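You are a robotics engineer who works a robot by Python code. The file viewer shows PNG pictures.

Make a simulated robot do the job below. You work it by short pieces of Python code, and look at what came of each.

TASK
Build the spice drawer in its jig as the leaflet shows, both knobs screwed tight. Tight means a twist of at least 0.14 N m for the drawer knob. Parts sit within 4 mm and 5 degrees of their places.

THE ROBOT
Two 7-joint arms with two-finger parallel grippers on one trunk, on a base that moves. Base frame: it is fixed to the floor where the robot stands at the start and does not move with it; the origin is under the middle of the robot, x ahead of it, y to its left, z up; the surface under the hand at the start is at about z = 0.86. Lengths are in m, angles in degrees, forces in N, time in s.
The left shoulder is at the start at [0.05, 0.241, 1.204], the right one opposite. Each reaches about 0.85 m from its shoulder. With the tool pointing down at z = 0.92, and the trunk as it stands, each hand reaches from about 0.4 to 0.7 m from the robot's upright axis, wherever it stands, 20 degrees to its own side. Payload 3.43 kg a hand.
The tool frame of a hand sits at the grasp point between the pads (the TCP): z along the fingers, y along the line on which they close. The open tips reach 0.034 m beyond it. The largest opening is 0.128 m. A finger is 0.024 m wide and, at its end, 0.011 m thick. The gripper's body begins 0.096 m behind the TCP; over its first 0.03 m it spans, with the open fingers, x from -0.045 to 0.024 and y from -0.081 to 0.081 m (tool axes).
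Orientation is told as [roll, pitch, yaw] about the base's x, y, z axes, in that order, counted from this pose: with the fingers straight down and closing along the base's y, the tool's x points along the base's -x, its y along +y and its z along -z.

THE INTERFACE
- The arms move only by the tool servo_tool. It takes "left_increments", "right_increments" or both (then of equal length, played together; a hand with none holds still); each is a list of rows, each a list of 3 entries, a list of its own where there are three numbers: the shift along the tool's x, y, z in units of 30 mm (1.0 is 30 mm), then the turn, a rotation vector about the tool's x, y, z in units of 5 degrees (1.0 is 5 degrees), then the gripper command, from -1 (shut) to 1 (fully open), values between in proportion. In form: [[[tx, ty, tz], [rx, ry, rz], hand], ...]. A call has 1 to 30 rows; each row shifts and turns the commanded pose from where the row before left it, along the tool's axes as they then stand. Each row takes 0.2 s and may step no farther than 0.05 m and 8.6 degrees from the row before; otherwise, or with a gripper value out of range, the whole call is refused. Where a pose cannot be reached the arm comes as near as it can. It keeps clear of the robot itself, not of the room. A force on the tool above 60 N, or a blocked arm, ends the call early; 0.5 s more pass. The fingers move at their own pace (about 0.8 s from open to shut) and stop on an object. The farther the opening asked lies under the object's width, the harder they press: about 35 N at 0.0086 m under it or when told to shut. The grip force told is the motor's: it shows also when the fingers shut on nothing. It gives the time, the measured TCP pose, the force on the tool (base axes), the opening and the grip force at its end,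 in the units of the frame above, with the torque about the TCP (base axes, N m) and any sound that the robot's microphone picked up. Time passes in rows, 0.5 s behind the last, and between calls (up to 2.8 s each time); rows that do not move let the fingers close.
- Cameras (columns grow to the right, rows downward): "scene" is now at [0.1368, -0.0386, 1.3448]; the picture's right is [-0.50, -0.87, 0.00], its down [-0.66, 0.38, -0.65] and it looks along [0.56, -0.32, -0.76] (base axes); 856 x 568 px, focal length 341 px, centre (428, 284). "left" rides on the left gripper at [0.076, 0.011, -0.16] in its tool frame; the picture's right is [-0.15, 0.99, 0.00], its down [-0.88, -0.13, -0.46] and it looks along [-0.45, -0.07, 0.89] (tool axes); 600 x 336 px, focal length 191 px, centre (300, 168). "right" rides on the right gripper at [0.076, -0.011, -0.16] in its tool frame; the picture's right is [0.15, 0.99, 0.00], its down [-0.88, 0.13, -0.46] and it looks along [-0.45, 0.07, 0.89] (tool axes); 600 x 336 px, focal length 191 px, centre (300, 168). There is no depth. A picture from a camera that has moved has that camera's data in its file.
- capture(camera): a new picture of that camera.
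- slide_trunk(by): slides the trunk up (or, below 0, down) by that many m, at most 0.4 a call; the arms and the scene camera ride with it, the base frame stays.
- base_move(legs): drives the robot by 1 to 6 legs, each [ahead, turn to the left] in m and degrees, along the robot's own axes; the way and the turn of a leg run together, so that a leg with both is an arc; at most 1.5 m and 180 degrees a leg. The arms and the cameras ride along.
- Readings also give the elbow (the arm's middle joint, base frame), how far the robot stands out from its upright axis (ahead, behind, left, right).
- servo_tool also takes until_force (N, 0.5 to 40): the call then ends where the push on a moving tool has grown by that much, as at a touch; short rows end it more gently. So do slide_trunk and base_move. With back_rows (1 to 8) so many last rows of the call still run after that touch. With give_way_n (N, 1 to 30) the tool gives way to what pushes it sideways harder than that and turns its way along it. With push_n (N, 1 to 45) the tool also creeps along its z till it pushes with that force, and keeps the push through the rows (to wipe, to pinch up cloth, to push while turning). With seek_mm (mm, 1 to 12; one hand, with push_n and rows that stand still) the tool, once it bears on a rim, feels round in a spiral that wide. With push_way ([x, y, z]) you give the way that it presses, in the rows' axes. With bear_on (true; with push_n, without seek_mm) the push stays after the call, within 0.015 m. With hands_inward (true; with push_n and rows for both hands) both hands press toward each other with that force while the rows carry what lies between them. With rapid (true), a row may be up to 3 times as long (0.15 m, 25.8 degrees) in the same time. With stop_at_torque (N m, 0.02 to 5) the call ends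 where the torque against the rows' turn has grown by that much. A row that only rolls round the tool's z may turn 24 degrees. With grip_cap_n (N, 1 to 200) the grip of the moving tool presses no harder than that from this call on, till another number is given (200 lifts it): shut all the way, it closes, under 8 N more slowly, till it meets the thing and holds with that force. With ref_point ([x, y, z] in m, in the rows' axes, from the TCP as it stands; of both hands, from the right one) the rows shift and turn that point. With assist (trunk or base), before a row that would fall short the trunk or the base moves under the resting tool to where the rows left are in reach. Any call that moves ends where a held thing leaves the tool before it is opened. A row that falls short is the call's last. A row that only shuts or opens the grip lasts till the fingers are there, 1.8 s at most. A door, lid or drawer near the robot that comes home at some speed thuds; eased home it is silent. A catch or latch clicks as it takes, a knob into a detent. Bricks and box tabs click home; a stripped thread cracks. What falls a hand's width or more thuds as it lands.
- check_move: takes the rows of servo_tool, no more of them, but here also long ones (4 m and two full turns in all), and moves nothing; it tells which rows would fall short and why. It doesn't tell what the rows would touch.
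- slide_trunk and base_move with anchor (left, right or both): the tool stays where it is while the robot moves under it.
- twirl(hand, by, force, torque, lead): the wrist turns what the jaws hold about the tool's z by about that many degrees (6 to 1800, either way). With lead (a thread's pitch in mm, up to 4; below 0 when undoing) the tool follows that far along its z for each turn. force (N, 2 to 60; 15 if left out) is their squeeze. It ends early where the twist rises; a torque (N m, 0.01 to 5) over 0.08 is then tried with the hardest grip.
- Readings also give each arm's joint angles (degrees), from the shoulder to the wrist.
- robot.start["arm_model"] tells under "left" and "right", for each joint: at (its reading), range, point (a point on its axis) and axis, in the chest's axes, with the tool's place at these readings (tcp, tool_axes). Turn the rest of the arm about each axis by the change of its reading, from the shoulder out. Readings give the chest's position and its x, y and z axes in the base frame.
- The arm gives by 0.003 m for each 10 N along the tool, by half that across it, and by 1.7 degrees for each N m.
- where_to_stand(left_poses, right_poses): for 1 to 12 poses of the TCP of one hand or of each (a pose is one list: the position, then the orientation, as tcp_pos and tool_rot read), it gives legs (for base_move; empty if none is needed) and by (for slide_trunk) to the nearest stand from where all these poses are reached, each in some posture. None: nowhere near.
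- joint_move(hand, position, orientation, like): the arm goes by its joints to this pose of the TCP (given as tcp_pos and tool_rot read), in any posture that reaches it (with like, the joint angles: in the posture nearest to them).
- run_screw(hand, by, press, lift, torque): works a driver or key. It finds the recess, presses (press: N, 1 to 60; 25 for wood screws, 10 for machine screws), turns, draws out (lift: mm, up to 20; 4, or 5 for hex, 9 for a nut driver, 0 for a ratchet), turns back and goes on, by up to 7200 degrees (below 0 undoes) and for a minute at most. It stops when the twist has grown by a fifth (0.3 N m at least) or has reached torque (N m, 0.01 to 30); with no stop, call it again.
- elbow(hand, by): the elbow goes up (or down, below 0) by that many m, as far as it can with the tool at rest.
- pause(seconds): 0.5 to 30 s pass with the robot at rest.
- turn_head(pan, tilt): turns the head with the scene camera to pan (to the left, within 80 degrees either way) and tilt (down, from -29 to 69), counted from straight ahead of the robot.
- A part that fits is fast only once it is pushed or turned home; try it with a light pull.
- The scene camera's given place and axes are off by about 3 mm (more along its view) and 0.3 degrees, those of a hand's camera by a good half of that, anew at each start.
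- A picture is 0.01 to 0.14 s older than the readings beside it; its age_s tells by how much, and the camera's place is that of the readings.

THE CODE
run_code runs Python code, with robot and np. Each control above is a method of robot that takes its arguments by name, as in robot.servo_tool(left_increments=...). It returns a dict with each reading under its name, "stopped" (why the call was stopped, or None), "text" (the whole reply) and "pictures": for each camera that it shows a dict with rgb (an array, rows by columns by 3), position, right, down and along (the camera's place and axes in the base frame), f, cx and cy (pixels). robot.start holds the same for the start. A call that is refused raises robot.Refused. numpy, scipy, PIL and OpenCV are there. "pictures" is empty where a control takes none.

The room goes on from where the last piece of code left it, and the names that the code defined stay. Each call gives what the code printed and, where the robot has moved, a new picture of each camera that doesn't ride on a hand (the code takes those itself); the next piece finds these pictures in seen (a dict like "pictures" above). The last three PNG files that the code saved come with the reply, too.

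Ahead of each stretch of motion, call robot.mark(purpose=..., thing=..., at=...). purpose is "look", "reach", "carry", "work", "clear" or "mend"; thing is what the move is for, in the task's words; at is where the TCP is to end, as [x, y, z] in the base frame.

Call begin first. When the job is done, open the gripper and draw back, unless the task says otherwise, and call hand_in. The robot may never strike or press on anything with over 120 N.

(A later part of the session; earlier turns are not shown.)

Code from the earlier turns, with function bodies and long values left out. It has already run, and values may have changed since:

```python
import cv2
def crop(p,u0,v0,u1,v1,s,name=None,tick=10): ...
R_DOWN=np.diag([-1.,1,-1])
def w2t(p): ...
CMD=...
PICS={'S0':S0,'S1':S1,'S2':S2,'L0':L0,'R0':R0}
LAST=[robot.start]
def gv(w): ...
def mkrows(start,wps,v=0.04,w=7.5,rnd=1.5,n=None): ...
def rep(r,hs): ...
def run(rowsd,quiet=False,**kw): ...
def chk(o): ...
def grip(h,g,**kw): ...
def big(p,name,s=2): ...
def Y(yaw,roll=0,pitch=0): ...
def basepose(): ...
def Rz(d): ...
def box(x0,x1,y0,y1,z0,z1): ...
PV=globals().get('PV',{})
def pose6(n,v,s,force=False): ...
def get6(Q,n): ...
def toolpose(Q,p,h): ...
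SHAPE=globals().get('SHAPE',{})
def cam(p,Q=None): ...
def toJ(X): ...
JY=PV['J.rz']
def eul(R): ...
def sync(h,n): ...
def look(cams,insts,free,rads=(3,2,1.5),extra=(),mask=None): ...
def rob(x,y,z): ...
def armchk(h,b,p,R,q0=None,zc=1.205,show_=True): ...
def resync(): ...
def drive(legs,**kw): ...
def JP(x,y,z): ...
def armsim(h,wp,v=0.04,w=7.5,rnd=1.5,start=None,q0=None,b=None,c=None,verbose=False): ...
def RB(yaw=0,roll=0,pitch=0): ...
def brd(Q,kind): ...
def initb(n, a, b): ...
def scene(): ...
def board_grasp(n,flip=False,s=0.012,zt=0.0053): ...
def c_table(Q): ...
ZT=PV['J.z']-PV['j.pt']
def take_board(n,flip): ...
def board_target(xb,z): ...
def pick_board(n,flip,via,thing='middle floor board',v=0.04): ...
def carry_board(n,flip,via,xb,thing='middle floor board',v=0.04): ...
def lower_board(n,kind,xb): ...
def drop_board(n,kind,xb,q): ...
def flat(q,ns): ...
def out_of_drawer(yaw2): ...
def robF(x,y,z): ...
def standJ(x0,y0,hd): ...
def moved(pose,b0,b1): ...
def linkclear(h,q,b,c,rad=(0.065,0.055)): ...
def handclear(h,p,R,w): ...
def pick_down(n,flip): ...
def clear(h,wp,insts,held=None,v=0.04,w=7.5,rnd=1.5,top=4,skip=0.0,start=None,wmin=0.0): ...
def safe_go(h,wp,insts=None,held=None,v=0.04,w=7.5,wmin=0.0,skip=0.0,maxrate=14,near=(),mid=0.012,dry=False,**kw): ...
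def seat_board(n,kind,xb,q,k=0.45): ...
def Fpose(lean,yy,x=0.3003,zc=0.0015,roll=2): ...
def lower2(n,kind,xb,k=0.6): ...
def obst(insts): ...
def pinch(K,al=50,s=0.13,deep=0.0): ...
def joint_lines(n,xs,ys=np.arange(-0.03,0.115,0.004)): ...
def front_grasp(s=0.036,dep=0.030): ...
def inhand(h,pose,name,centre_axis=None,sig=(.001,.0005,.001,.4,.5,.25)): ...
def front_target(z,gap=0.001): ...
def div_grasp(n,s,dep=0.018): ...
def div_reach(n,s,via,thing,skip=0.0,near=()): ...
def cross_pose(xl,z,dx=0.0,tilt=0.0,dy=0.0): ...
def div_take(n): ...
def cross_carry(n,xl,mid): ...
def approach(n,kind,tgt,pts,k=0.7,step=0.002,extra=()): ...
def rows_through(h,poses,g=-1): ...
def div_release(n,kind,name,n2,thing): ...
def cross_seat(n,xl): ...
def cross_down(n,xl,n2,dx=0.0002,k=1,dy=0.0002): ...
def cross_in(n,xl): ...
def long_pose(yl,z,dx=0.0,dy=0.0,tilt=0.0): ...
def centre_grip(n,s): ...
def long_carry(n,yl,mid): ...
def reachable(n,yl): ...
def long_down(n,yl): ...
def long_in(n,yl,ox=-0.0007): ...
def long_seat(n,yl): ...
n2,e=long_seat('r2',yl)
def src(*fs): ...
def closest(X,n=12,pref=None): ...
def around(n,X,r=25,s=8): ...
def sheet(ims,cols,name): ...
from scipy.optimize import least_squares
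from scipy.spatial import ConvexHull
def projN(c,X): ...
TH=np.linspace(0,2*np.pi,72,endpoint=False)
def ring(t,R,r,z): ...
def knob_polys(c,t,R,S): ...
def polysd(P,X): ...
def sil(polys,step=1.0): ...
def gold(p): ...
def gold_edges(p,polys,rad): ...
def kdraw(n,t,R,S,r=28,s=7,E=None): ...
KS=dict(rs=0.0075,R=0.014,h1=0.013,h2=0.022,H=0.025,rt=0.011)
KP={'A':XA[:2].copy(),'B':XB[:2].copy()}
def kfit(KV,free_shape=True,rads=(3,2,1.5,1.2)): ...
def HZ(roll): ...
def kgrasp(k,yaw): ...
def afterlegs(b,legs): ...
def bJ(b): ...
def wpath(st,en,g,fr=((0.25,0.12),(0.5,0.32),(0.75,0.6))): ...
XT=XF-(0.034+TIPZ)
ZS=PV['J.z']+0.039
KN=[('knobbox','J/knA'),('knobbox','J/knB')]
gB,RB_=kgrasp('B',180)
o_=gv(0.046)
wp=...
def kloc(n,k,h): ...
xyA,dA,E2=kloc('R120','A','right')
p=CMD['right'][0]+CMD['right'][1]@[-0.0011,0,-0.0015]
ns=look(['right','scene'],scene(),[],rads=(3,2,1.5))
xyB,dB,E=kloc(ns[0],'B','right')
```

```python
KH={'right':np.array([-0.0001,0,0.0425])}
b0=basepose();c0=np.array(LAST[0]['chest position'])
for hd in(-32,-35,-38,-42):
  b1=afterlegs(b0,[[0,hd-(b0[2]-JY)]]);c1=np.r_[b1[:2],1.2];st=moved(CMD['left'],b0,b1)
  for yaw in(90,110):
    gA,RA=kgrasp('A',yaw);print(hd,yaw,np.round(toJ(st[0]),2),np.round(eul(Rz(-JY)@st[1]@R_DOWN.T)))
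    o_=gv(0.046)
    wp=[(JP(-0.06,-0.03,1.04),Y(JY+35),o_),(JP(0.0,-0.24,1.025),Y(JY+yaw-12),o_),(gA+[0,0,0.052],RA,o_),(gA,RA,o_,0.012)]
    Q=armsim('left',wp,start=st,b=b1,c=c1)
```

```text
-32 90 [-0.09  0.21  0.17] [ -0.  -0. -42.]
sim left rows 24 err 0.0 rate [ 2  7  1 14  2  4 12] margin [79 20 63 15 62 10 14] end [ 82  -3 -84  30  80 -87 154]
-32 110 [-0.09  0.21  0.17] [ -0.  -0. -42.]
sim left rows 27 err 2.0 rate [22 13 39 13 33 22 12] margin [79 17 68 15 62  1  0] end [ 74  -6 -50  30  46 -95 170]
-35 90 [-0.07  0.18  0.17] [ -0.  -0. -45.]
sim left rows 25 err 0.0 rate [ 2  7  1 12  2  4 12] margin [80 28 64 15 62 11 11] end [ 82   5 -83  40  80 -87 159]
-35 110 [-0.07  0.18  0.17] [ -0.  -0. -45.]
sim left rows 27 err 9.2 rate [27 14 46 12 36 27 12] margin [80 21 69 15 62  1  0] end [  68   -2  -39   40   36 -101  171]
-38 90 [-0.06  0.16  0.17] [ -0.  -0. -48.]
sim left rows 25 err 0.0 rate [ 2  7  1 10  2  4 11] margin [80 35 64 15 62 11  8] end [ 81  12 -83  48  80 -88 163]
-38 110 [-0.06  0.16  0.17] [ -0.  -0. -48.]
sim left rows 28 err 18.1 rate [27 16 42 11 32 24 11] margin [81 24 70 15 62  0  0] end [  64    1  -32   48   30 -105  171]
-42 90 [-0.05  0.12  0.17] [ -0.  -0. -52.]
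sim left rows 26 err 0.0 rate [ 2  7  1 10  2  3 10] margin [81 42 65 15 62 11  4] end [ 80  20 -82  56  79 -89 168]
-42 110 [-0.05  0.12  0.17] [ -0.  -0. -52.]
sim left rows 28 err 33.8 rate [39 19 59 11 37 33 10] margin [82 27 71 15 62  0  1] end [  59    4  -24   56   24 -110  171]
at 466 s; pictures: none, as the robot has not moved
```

```python
KN=[('knobbox','J/knA')]
car=(rob(0.34,-0.37,1.02),RB(180),-1)
robot.mark(purpose='carry',thing='knob',at=car[0].tolist())
try:
    r=safe_go('right',[(CMD['right'][0]+[0,0,0.05],CMD['right'][1],-1,0.02),car],insts=scene()+KN,v=0.036,skip=0.1,near=('TB',))
    robot.mark(purpose='reach',thing='knob',at=kgrasp('A',80)[0].tolist())
    r=drive([[0,-36-(basepose()[2]-JY)]]);print(bJ(basepose()))
    ns=look(['scene','left','right'],scene(),[],rads=(5,3,2,1.5));print(ns)
    big(PICS[ns[2]],'a.png')
except RuntimeError as ex: print(ex)
```

```text
clear hand [(17, 'table:TB0', 0.0), (38, 'knobbox:knA1', 0.0), (46, 'knobbox:knA0', 0.0), (68, 'rack:J1', 0.0)]
sim right rows 12 err 0.0 rate [ 2  7  1 11  2  2  4] margin [82 59 63 20 68 16 14] end [  88   85  -76  124   96  -99 -140]
right t 468.7 p [ 0.3016 -0.8539  1.0217] rot [0.3, -0.1, 167.9] p-cmd [-1.  -0.6  1.7] drot [-0.27  0.16  0.2 ] fk-cmd [-2.6 -1.4 -0.1] 
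   F [-0.4, -0.5, -0.3] T [0.02, -0.02, -0.03] w 0.0283 34.9 q [88.4, 84.3, -76.3, 123.7, 96.5, -100.5, -140.3]
   NOTE None ["right joints allow a turn about the tool's z of: [310.0, -30.0]", 'stops so far: 2']
base [  0.0535  -0.4177 -41.8   ] T [[-0.2775 -0.332  -0.384  -0.4331 -0.4789 -0.521  -0.5592 -0.5931 -0.6225
  -0.6471 -0.6669 -0.6815 -0.691  -0.6952 -0.6942 -0.6878 -0.6762 -0.6595
  -0.6377 -0.6111 -0.5798 -0.5441 -0.5043 -0.4607 -0.4135 -0.3632 -0.3101
  -0.2547 -0.1973 -0.1385 -0.0785 -0.018   0.0427  0.103   0.1625  0.2209
   0.2775  0.332   0.384   0.4331  0.4789  0.521   0.5592  0.5931  0.6225
   0.6471  0.6669  0.6815  0.691   0.6952  0.6942  0.6878  0.6762  0.6595
   0.6377  0.6111  0.5798  0.5441  0.5043  0.4607  0.4135  0.3632  0.3101
   0.2547  0.1973  0.1385  0.0785  0.018  -0.0427 -0.103  -0.1625 -0.2209]
 [-0.6377 -0.6111 -0.5798 -0.5441 -0.5043 -0.4607 -0.4135 -0.3632 -0.3101
  -0.2547 -0.1973 -0.1385 -0.0785 -0.018   0.0427  0.103   0.1625  0.2209
   0.2775  0.332   0.384   0.4331  0.4789  0.521   0.5592  0.5931  0.6225
   0.6471  0.6669  0.6815  0.691   0.6952  0.6942  0.6878  0.6762  0.6595
   0.6377  0.6111  0.5798  0.5441  0.5043  0.4607  0.4135  0.3632  0.3101
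   0.2547  0.1973  0.1385  0.0785  0.018  -0.0427 -0.103  -0.1625 -0.2209
  -0.2775 -0.332  -0.384  -0.4331 -0.4789 -0.521  -0.5592 -0.5931 -0.6225
  -0.6471 -0.6669 -0.6815 -0.691  -0.6952 -0.6942 -0.6878 -0.6762 -0.6595]] -35.8 stands [0.439, 0.28, 0.609, 0.611] chest [0.0493, -0.4162, 1.1974]
left t 470.6 p [ 0.5328 -0.268   1.049 ] rot [-0.3, -0.4, -51.9] p-cmd [ 0.7 -0.3  0.7] drot [0. 0. 0.] fk-cmd [-0.7  0.3 -0.7] 
   F [-0.1, -1.4, -0.4] T [-0.01, 0.02, 0.02] w 0.0346 0.0 q [86.8, 104.6, -68.3, 129.5, 102.8, -103.3, 16.5]
right t 470.6 p [ 0.0534 -0.9216  1.0216] rot [0.5, -0.2, 138.3] p-cmd [1.  0.1 0.6] drot [0. 0. 0.] fk-cmd [-1.  -0.1 -0.6] 
   F [0.1, -0.3, -1.2] T [0.03, 0.01, -0.02] w 0.0283 35.0 q [88.4, 84.3, -76.2, 123.6, 96.5, -100.6, -140.3]
   NOTE None ['stops so far: 2']
[ -0.534  -0.022 -35.955]
fit: S122:2684/0.21 L122:984/0.21 R122:265/0.45
['S122', 'L122', 'R122']
at 471 s; pictures: scene, a.png
```

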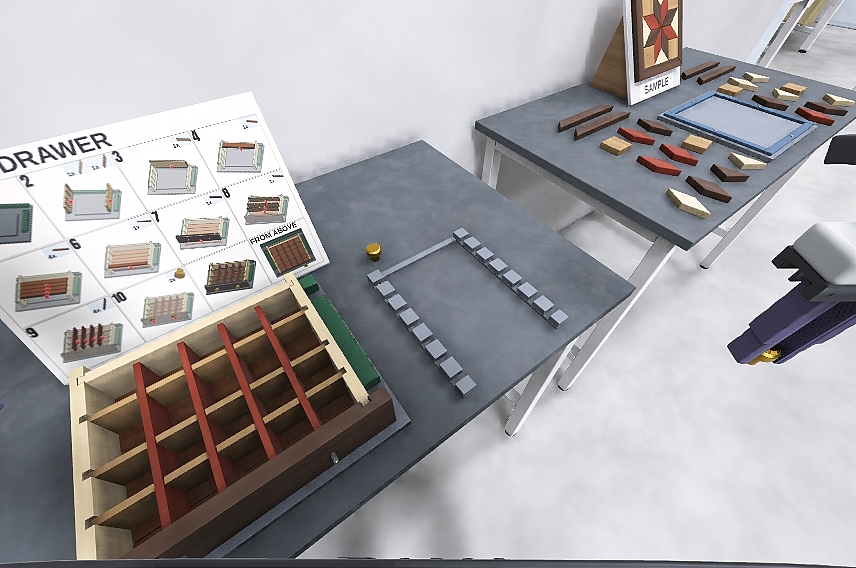

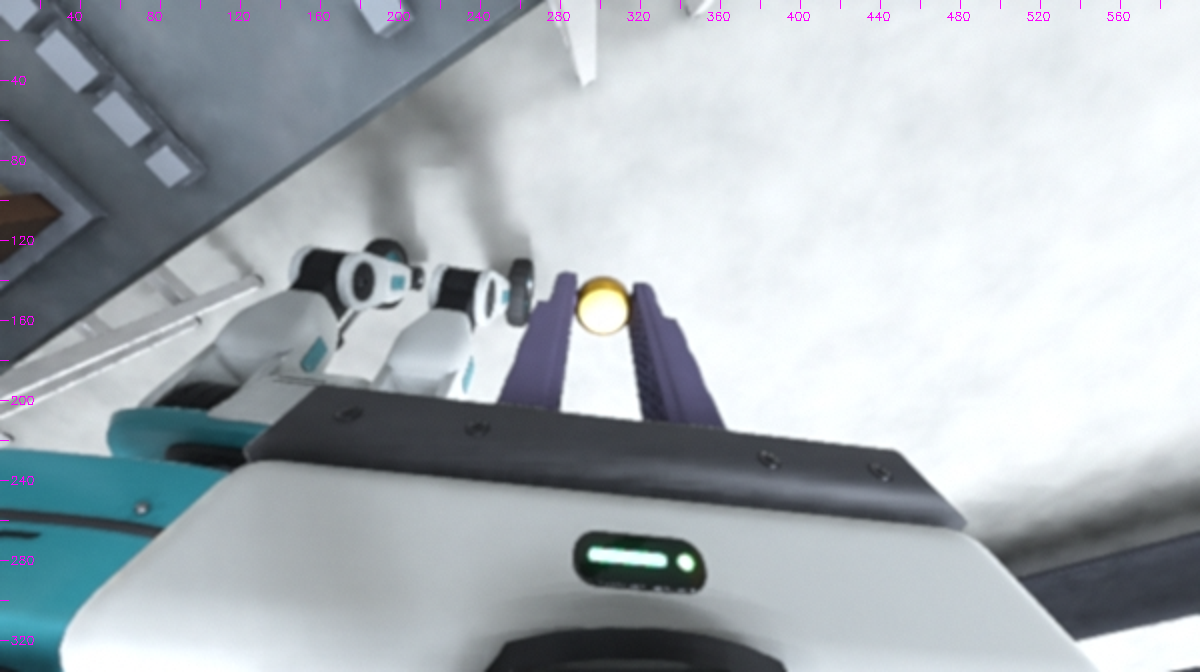

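```python
import types
mine={'TH','keys','obs','E','Q','car','ring','sil','gold','sheet','src','around','closest','XA','XB','XF','XT','ZS','LW','HZ','KS','KP','KV','KN','KH','PXO','TIPZ','b0','c0','b1','c1','kA','kB','projN','polysd','kfit','kdraw','kloc','wpath','bJ','afterlegs','kgrasp','gA','gB','RA','RB_','o_','c_','sL_','sR_','qB','qC','st','mid','via','out','j','f','k','p','r','b','c','X','o'}
import dis
def gl(co):
    s={i.argval for i in dis.get_instructions(co) if i.opname in('LOAD_GLOBAL',)}
    for c in co.co_consts:
        if isinstance(c,types.CodeType): s|=gl(c)
    return s
for n_,f_ in list(globals().items()):
    if isinstance(f_,types.FunctionType) and f_.__code__.co_filename.startswith('code'):
        u=gl(f_.__code__)&mine
        if u: print(n_,f_.__code__.co_filename,u)
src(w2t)
```

```text
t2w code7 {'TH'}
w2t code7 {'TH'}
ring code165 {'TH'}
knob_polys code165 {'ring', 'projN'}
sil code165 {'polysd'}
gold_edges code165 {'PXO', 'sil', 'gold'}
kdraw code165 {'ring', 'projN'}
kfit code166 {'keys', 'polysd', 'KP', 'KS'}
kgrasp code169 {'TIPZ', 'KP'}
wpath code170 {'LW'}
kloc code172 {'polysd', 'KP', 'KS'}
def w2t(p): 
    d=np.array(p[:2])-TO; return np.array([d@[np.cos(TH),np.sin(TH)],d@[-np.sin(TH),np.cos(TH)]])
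at 471 s; pictures: none, as the robot has not moved
```

```python
KTH=TH.copy();TH=np.radians(-6)
def ring(t,R,r,z): return t+np.c_[r*np.cos(KTH),r*np.sin(KTH),np.full(len(KTH),z)]@R.T
xyA,dA,E=kloc('S122','A','left')
gA,RA=kgrasp('A',82);o_=gv(0.046);gA=gA+[0,0,0.001]
robot.mark(purpose='reach',thing='knob',at=gA.tolist())
wp=[(JP(-0.055,-0.03,1.04),Y(JY+24),o_),(JP(0.0,-0.235,1.025),Y(JY+72),o_),(gA+[0,0,0.052],RA,o_),(gA+[0,0,0.02],RA,o_,0.016),(gA,RA,o_,0.01)]
try:
    r=safe_go('left',wp,insts=scene()+KN,v=0.036,near=('knA','TB'),dry=True)
    b=basepose()
    for q in r[::12]: print(linkclear('left',q[:7],b,np.array(LAST[0]['chest position'])))
except RuntimeError as ex: print(ex)
```

```text
S122 A 51 rms 0.14 grow 0.04 vs model [0.3  0.16] head in tool [-406.16 -260.58  168.38]
clear hand [(6, 'knobbox:knA1', 0.89), (10, 'table:TB0', 1.0), (12, 'rack:J0', 0.94), (14, 'knobbox:knA0', 0.93)]
sim left rows 24 err 0.0 rate [ 2  6  1 11  2  3 12] margin [80 29 65 15 61 10 17] end [ 82   6 -82  41  79 -88 152]
({'leaflet': 264, 'wall': 405}, array([-0.22,  0.43,  0.34]), array([-0.07,  0.18,  0.41]))
({'leaflet': 260, 'wall': 401}, array([-0.18,  0.4 ,  0.33]), array([-0.07,  0.13,  0.41]))
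({'leaflet': 252, 'wall': 395}, array([-0.12,  0.35,  0.33]), array([-0.06,  0.06,  0.41]))
({'leaflet': 222, 'wall': 389}, array([-0.08,  0.28,  0.32]), array([-0.06, -0.01,  0.4 ]))
({'leaflet': 189, 'wall': 371}, array([-0.05,  0.2 ,  0.32]), array([-0.04, -0.09,  0.4 ]))
({'leaflet': 190, 'wall': 345}, array([-0.05,  0.1 ,  0.33]), array([-0.01, -0.19,  0.39]))
({'leaflet': 168, 'wall': 320}, array([-0.07,  0.01,  0.32]), array([ 0.01, -0.27,  0.35]))
({'leaflet': 141, 'wall': 311}, array([-0.1 , -0.02,  0.29]), array([ 0.02, -0.3 ,  0.29]))
({'leaflet': 130, 'wall': 311}, array([-0.1 , -0.02,  0.28]), array([ 0.02, -0.3 ,  0.27]))
at 471 s; pictures: scene
```

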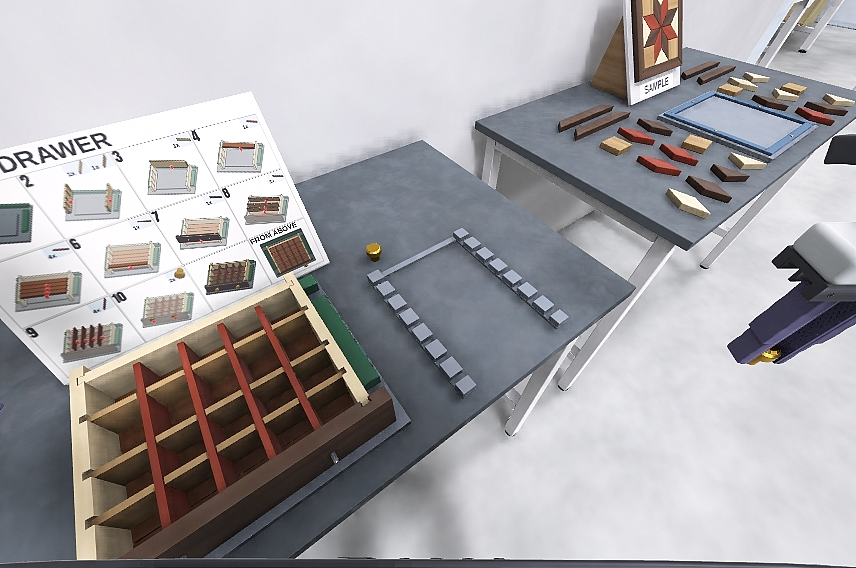

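```python
r=safe_go('left',wp,insts=scene()+KN,v=0.036,near=('knA','TB'))
ns=look(['left','scene'],scene(),[],rads=(3,2,1.5));sync('left',ns[0]);print(ns)
xyA,dA,E=kloc(ns[0],'A','left')
big(PICS[ns[0]],'a.png');sheet([kdraw(ns[0],np.r_[xyA,ZT],np.eye(3),KS,r=45,s=7,E=E),kdraw(ns[1],np.r_[xyA,ZT],np.eye(3),KS,r=45,s=7)],2,'b.png')
```

```text
clear hand [(6, 'knobbox:knA1', 0.89), (10, 'table:TB0', 1.0), (12, 'rack:J0', 0.94), (14, 'knobbox:knA0', 0.93)]
sim left rows 24 err 0.0 rate [ 2  6  1 11  2  3 12] margin [80 29 65 15 61 10 17] end [ 82   6 -82  41  79 -88 152]
left t 475.7 p [ 0.5774 -0.7494  0.9044] rot [0.2, -0.2, 75.9] p-cmd [-0.5 -0.1  0. ] drot [ 0.24  0.15 -0.26] fk-cmd [-1.5 -1.  -0. ] 
   F [0.4, -1.0, 0.3] T [0.01, 0.02, -0.03] w 0.0453 0.0 q [81.3, 6.2, -81.5, 40.9, 78.6, -88.6, 151.9]
   NOTE None ["left joints allow a turn about the tool's z of: [320.0, -20.0]", 'stops so far: 2']
fit: L123:156/0.16 S123:2232/0.22
sync left true-cmd [0.14 0.98 1.14] [ 0.29  0.16 -0.34]
['L123', 'S123']
L123 A 83 rms 0.17 grow -0.41 vs model [0.42 0.12] head in tool [ 0.85 -0.56 22.14]
at 476 s; pictures: scene, a.png, b.png
```

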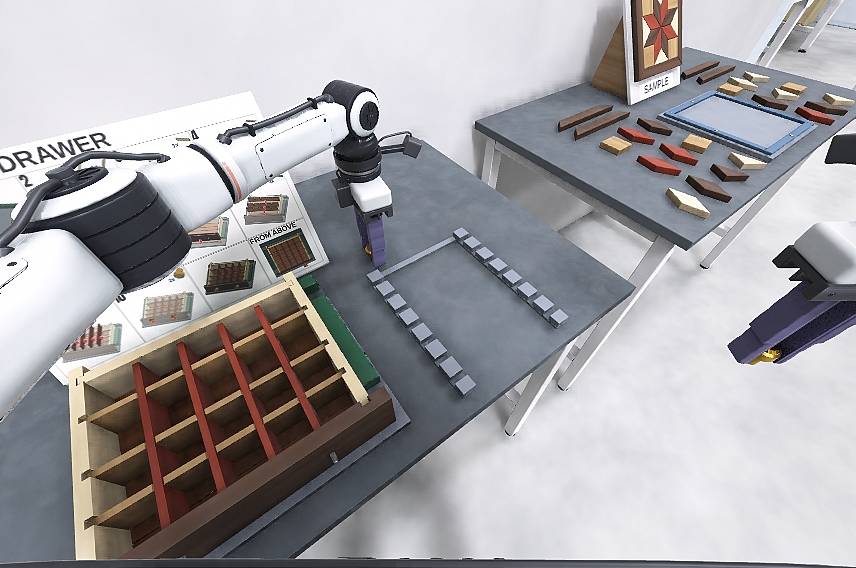

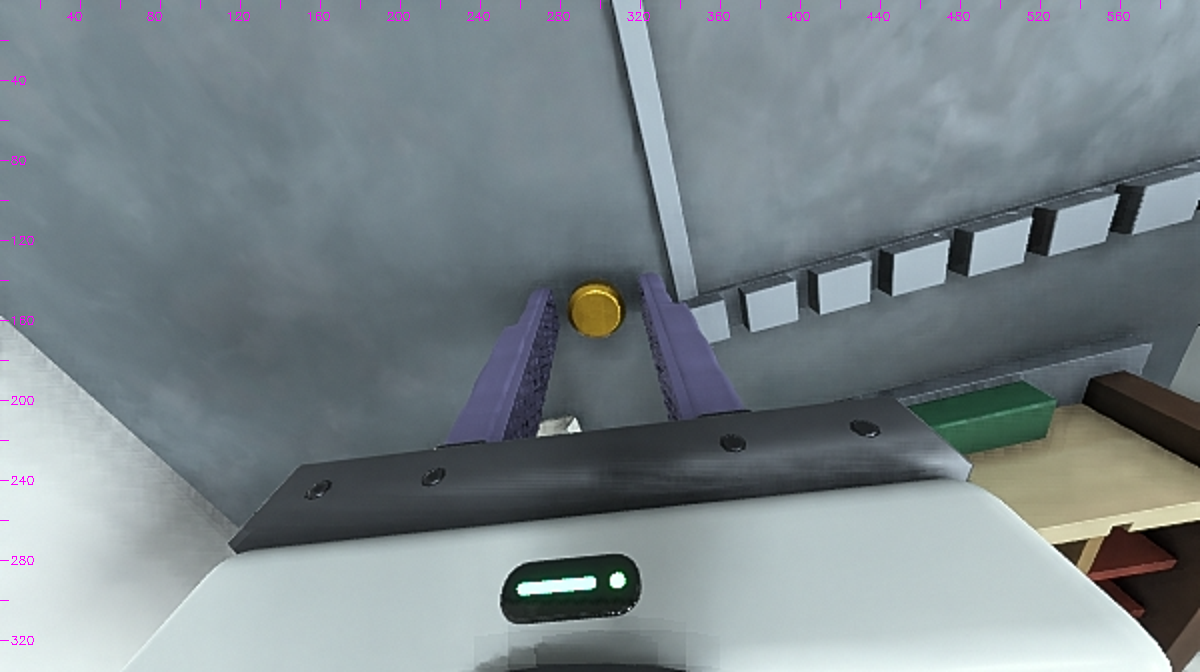

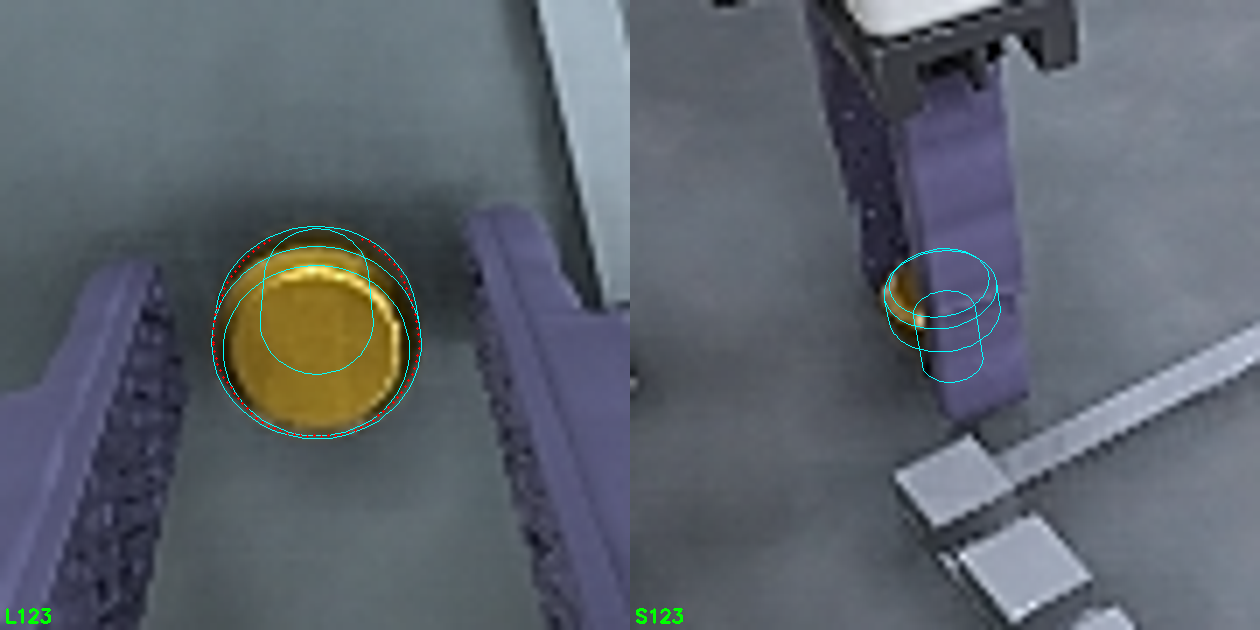

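```python
p=CMD['left'][0]+CMD['left'][1]@[0.0008,-0.0005,0.002]
run({'left':mkrows(CMD['left'],[(p,CMD['left'][1],gv(0.037))],rnd=0,n=1)},quiet=True)
r=grip('left',-1)
ns=look(['left','scene'],scene(),[],rads=(3,2,1.5));sync('left',ns[0]);print(ns)
xyA,dA,E=kloc(ns[0],'A','left')
sheet([kdraw(ns[0],np.r_[xyA,ZT],np.eye(3),KS,r=45,s=7,E=E),kdraw(ns[1],np.r_[xyA,ZT],np.eye(3),KS,r=45,s=7)],2,'b.png')
KH['left']=dA+[0,0,0.023]
# plan: draw in, back off, swing to horizontal
b0=basepose()
for legs in([[-0.42,36]],[[-0.14,30],[-0.27,6]],[[-0.10,28],[-0.30,8]],[[-0.42,30]]):
    print(legs,bJ(afterlegs(b0,legs)))
```

```text
left t 477.0 p [ 0.5788 -0.7511  0.903 ] rot [0.2, -0.2, 75.9] p-cmd [ 0.5 -1.8 -0.5] drot [-0.05 -0.01  0.09] fk-cmd [-1.8 -2.5 -1. ] 
   F [-0.5, 0.2, 0.9] T [0.01, 0.02, 0.0] w 0.0284 35.3 q [81.2, 5.6, -81.5, 39.8, 78.5, -88.4, 151.5]
   NOTE None ["left joints allow a turn about the tool's z of: [320.0, -20.0]", 'stops so far: 2']
fit: L124:150/0.15 S124:2201/0.24
sync left true-cmd [ 0.56 -1.54  0.18] [0.02 0.04 0.  ]
['L124', 'S124']
L124 A 83 rms 0.51 grow 0.09 vs model [ 0.49 -1.11] head in tool [-0.12  0.47 20.32]
[[-0.42, 36]] [-0.927  0.106 -0.055]
[[-0.14, 30], [-0.27, 6]] [-0.932  0.042 -0.055]
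[[-0.1, 28], [-0.3, 8]] [-0.925  0.036 -0.055]
[[-0.42, 30]] [-0.921  0.127 -6.055]
at 477 s; pictures: scene, b.png
```

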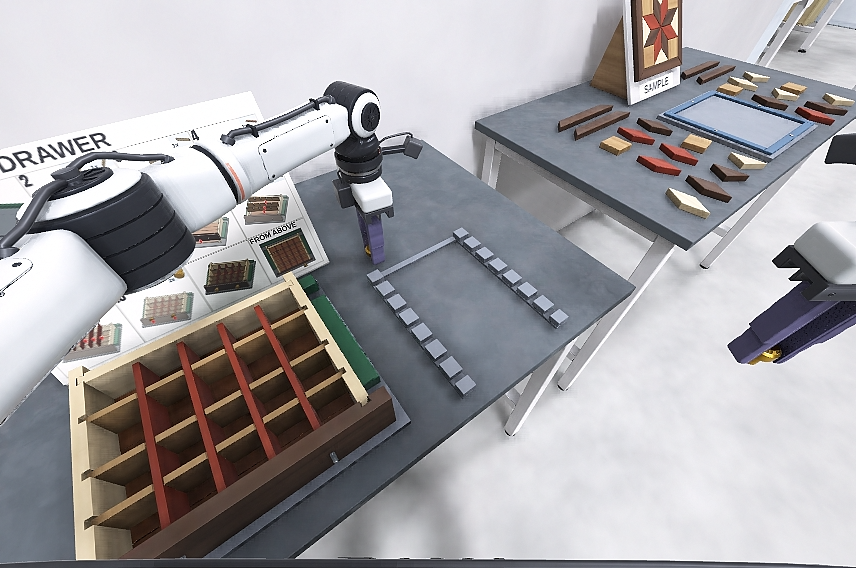

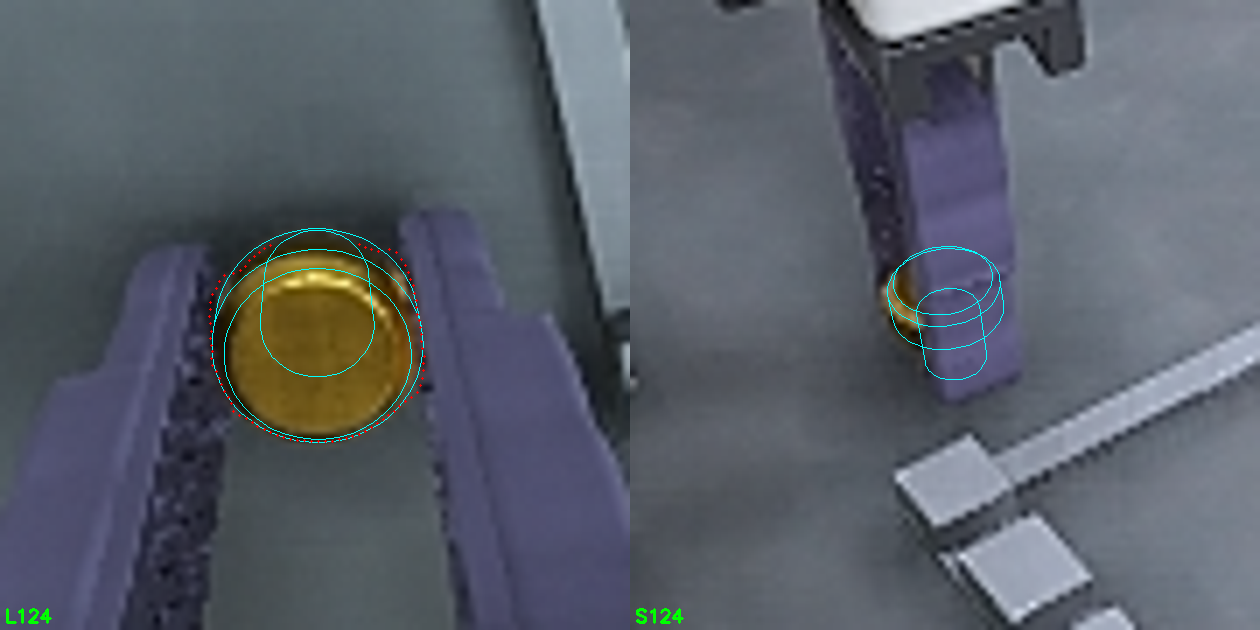

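```python
KH['left']=np.array([-0.0001,0,0.0433])
b0=basepose()
carL=(rob(0.35,0.34,1.025),RB(122),-1)
wpL=[(CMD['left'][0]+[0,0,0.06],CMD['left'][1],-1,0.02),(JP(-0.015,-0.24,1.02),Y(JY+82),-1),carL]
Q=safe_go('left',wpL,insts=scene(),v=0.036,skip=0.1,near=('TB',),dry=True);qL=Q[-1,:7];qR=np.array(LAST[0]['right_joint angles'])
def coarse(start,wps):  # long rows for check_move
    rows=[];st=list(start)
    for w in wps:
        rows+=mkrows(st,[(w[0],w[1],w[2])],rnd=0,n=1);st=[w[0],w[1],w[2]]
    return rows
for legs in([[-0.42,36]],[[-0.14,30],[-0.27,6]]):
    b=afterlegs(b0,legs);c=np.r_[b[:2],1.2];print(legs,bJ(b))
    for h,st0,q0,ys,roll,pre in(('right',CMD['right'],qR,-0.08,-100,[]),('left',list(carL),qL,0.08,140,wpL)):
        st=moved(st0,b0,b)
        wp=wpath(st,(JP(XT-0.06,ys,ZS),HZ(roll)),-1)+[(JP(XT,ys,ZS),HZ(roll),-1)]
        Q=armsim(h,wp,start=st,q0=q0,b=b,c=c);armchk(h,b,JP(XT,ys,ZS),HZ(roll),Q[-1,:7],1.2)
        wp+=[(JP(XT,ys,ZS),HZ(roll+a),-1) for a in range(20,321,20)]
        print(h,chk({h:coarse(CMD[h],pre+[moved(w,b,b0) for w in wp])}))
```

```text
clear hand [(24, 'table:TB0', 0.0), (37, 'rack:J0', 0.0), (45, 'back:bk0', 0.54), (45, 'sideR:sR0', 0.51)]
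sim left rows 15 err 7.3 rate [19  8 27 13 14 17  6] margin [82 29 66 21 72  0  0] end [  58   72  -40  123   92 -111  169]
Traceback (most recent call last):
  File "code180", line 5, in <module>
    Q=safe_go('left',wpL,insts=scene(),v=0.036,skip=0.1,near=('TB',),dry=True);qL=Q[-1,:7];qR=np.array(LAST[0]['right_joint angles'])
  File "code89", line 29, in safe_go
    if bad or not c.startswith('every') or Q[:,7].max()>1 or rate>maxrate: raise RuntimeError('path not taken: '+c+' rate %.0f'%rate+' '+str(bad))
                                                                           ^^^^^^^^^^^^^^^^^^^^^^^^^^^^^^^^^^^^^^^^^^^^^^^^^^^^^^^^^^^^^^^^^^^^^^^
RuntimeError: path not taken: every row is in reach rate 27 []
at 477 s; pictures: scene
```

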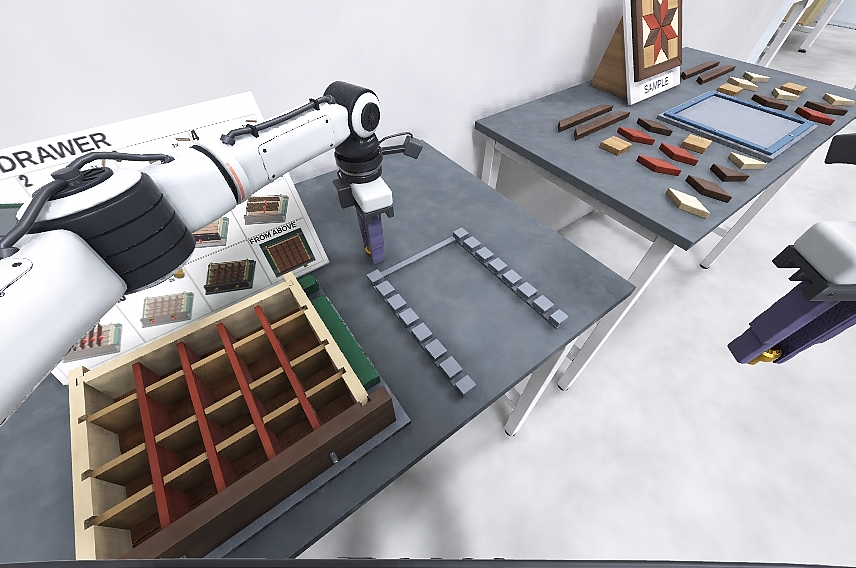

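```python
carL=(rob(0.37,0.34,1.025),RB(102),-1)
wpL=[(CMD['left'][0]+[0,0,0.06],CMD['left'][1],-1,0.02),(JP(-0.015,-0.24,1.02),Y(JY+75),-1),carL]
Q=safe_go('left',wpL,insts=scene(),v=0.036,skip=0.1,near=('TB',),dry=True);qL=Q[-1,:7];qR=np.array(LAST[0]['right_joint angles'])
def coarse(start,wps):  # long rows for check_move
    rows=[];st=list(start)
    for w in wps:
        rows+=mkrows(st,[(w[0],w[1],w[2])],rnd=0,n=1);st=[w[0],w[1],w[2]]
    return rows
for legs in([[-0.42,36]],[[-0.14,30],[-0.27,6]]):
    b=afterlegs(b0,legs);c=np.r_[b[:2],1.2];print(legs,bJ(b))
    for h,st0,q0,ys,roll,pre in(('right',CMD['right'],qR,-0.08,-100,[]),('left',list(carL),qL,0.08,140,wpL)):
        st=moved(st0,b0,b)
        wp=wpath(st,(JP(XT-0.06,ys,ZS),HZ(roll)),-1)+[(JP(XT,ys,ZS),HZ(roll),-1)]
        Q=armsim(h,wp,start=st,q0=q0,b=b,c=c);armchk(h,b,JP(XT,ys,ZS),HZ(roll),Q[-1,:7],1.2)
        wp+=[(JP(XT,ys,ZS),HZ(roll+a),-1) for a in range(20,321,20)]
        print(h,chk({h:coarse(CMD[h],pre+[moved(w,b,b0) for w in wp])}))
```

```text
clear hand [(23, 'table:TB0', 0.0), (37, 'rack:J0', 0.0), (45, 'back:bk0', 0.54), (45, 'sideR:sR0', 0.53)]
sim left rows 15 err 0.0 rate [ 2  7  1 13  2  3  4] margin [82 29 66 25 69 11 10] end [  83   74  -70  119   95 -103  147]
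[[-0.42, 36]] [-0.927  0.106 -0.055]
sim right rows 20 err 0.0 rate [ 3  6  3  7 10  5  4] margin [82 61 37 14 68 15 12] end [  62   38 -109   95  -40  -73 -157]
[  62.   38. -109.   95.  -40.  -73. -157.] err 0.0000 elbowJ [-0.652 -0.31   0.202] wristJ [-0.549 -0.08   0.039]
right every row is in reach
sim left rows 18 err 0.0 rate [ 2  7  4  9 11  7  2] margin [87 25 35 16 69 12 16] end [  63    2 -110   74  -26  -83  156]
[  63.    2. -110.   74.  -26.  -83.  156.] err 0.0000 elbowJ [-0.604  0.341  0.179] wristJ [-0.549  0.08   0.039]
left every row is in reach
[[-0.14, 30], [-0.27, 6]] [-0.932  0.042 -0.055]
sim right rows 20 err 0.0 rate [ 2  6  3  7 10  6  4] margin [82 50 34 13 68 15 11] end [  65   27 -112   91  -34  -78 -159]
[  65.   27. -112.   91.  -34.  -78. -159.] err 0.0000 elbowJ [-0.627 -0.322  0.199] wristJ [-0.549 -0.08   0.039]
right every row is in reach
sim left rows 18 err 0.0 rate [ 2  7  4  8 11  6  2] margin [87 37 39 17 69 12 16] end [  61   14 -107   82  -32  -80  156]
[  61.   14. -107.   82.  -32.  -80.  156.] err 0.0000 elbowJ [-0.617  0.339  0.175] wristJ [-0.549  0.08   0.039]
left every row is in reach
at 477 s; pictures: scene
```

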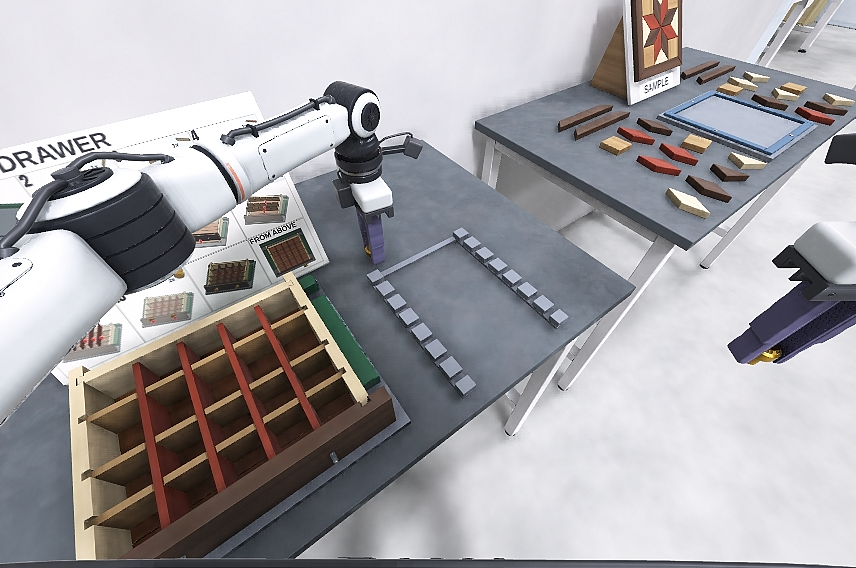

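```python
robot.mark(purpose='carry',thing='knob',at=JP(XT,0.08,ZS).tolist())
r=safe_go('left',wpL,insts=scene(),v=0.036,skip=0.1,near=('TB',))
assert not r['stopped'] and abs(r['left_grip_width']-0.0283)<0.002
def drive(legs,**kw):
    r=robot.base_move(legs=legs,**kw);LAST[0]=r;resync()
    print('base J',bJ(basepose()),'stands',r['stands out'],'chest',r['chest position']);rep(r,['left','right']);return r
r=drive([[-0.17,28],[-0.24,8]])
ns=look(['scene','left','right'],scene(),[],rads=(6,4,3,2,1.5));print(ns)
big(PICS[ns[0]],'a.png')
```

```text
clear hand [(23, 'table:TB0', 0.0), (37, 'rack:J0', 0.0), (45, 'back:bk0', 0.54), (45, 'sideR:sR0', 0.53)]
sim left rows 15 err 0.0 rate [ 2  7  1 13  2  3  4] margin [82 29 66 25 69 11 10] end [  83   74  -70  119   95 -103  147]
left t 480.5 p [ 0.555  -0.4108  1.0236] rot [-0.2, 0.3, 60.1] p-cmd [-1.   0.9 -1.4] drot [-0.36 -0.02  0.  ] fk-cmd [-0.9  0.4 -1.9] 
   F [-0.8, 0.6, -1.1] T [0.0, 0.02, 0.01] w 0.0284 34.8 q [82.5, 74.5, -69.1, 119.5, 95.0, -102.5, 147.2]
   NOTE None ["left joints allow a turn about the tool's z of: [320.0, -20.0]", 'stops so far: 2']
base J [-0.926  0.061 -0.155] stands [0.44, 0.28, 0.601, 0.611] chest [-0.3315, -0.2972, 1.1969]
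left t 484.0 p [0.0744 0.0039 1.0242] rot [-0.2, 0.3, 96.0] p-cmd [0.4 0.6 0.7] drot [0. 0. 0.] fk-cmd [-0.4 -0.6 -0.7] 
   F [0.3, 0.8, -0.8] T [0.0, -0.02, -0.03] w 0.0284 35.1 q [82.4, 74.5, -69.1, 119.6, 95.0, -102.5, 147.4]
right t 484.0 p [-0.0325 -0.7046  1.0212] rot [0.3, -0.1, 174.2] p-cmd [0.9 0.3 0.2] drot [0. 0. 0.] fk-cmd [-0.9 -0.3 -0.2] 
   F [0.3, -0.3, -0.5] T [0.0, 0.03, 0.0] w 0.0283 35.4 q [88.4, 84.2, -76.0, 123.6, 96.7, -100.8, -140.3]
   NOTE None ['stops so far: 2']
fit: S125:1470/0.24 L125:132/0.38
['S125', 'L125', 'R125']
at 484 s; pictures: scene, a.png
```

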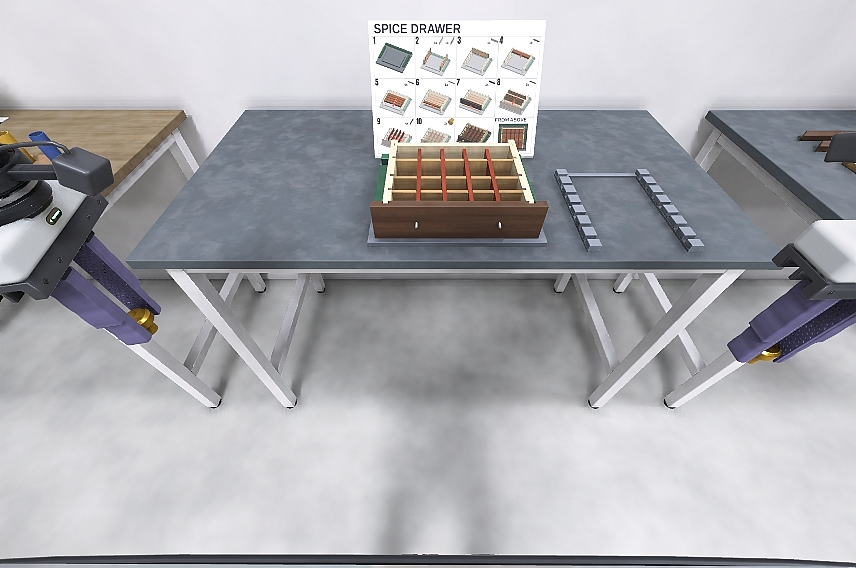

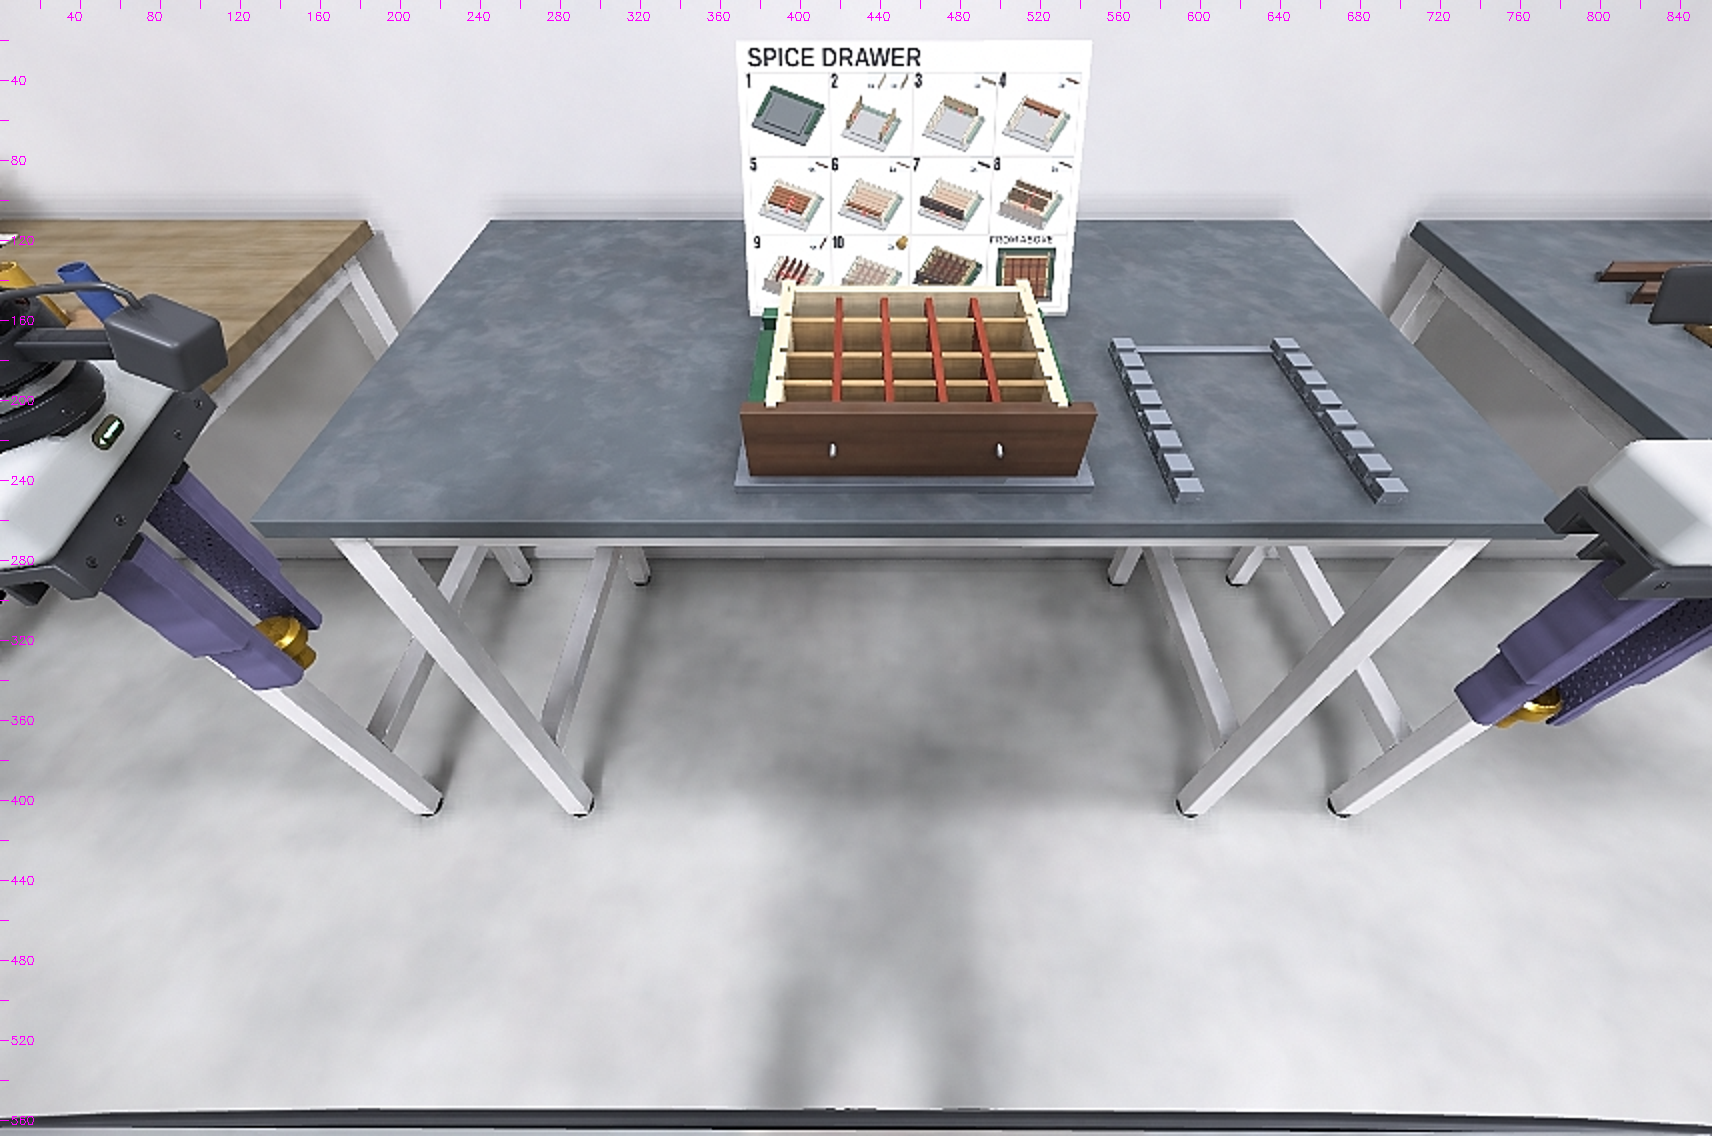

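```python
ST=dict(yL=0.080,yR=-0.080,z=0.0386,L=0.012,r=0.0027)
def stud_pose(side,S=None):
    S=S or ST;tJ,RJ=get6(PV,'J');t,R=get6(PV,'fr');R2=RJ@R
    return tJ+RJ@(t+R@[-PV['f.t'],S['y'+side],S['z']]),R2@np.array([[0,0,-1.],[0,1,0],[1,0,0]])
def stud_poly(c,side,S):
    t,R=stud_pose(side,S);P=projN(c,np.vstack([ring(t,R,S['r'],0),ring(t,R,S['r'],S['L']-0.0008),ring(t,R,S['r']-0.0008,S['L'])]));return P[ConvexHull(P).vertices]
def sdraw(n,side,S=None,r=14,s=14):
    S=S or ST;p=PICS[n];c=cam(p);P=stud_poly(c,side,S);u,v=P.mean(0).astype(int);im=crop(p,u-r,v-r,u+r,v+r,s,None,tick=0).copy()
    im=np.clip(im*1.6,0,255).astype(np.uint8)
    cv2.polylines(im,[np.round((P-[u-r,v-r])*s).astype(np.int32)],True,(0,255,255),1);cv2.putText(im,n+side,(5,im.shape[0]-8),0,0.6,(0,255,0),2);return im
sheet([sdraw(n,'L') for n in['S125','S121','S120','R107','R111','R106']]+[sdraw(n,'R') for n in['S125','S121','S122','S124','R111','R110']],4,'a.png')
```

```text
at 484 s; pictures: a.png
```

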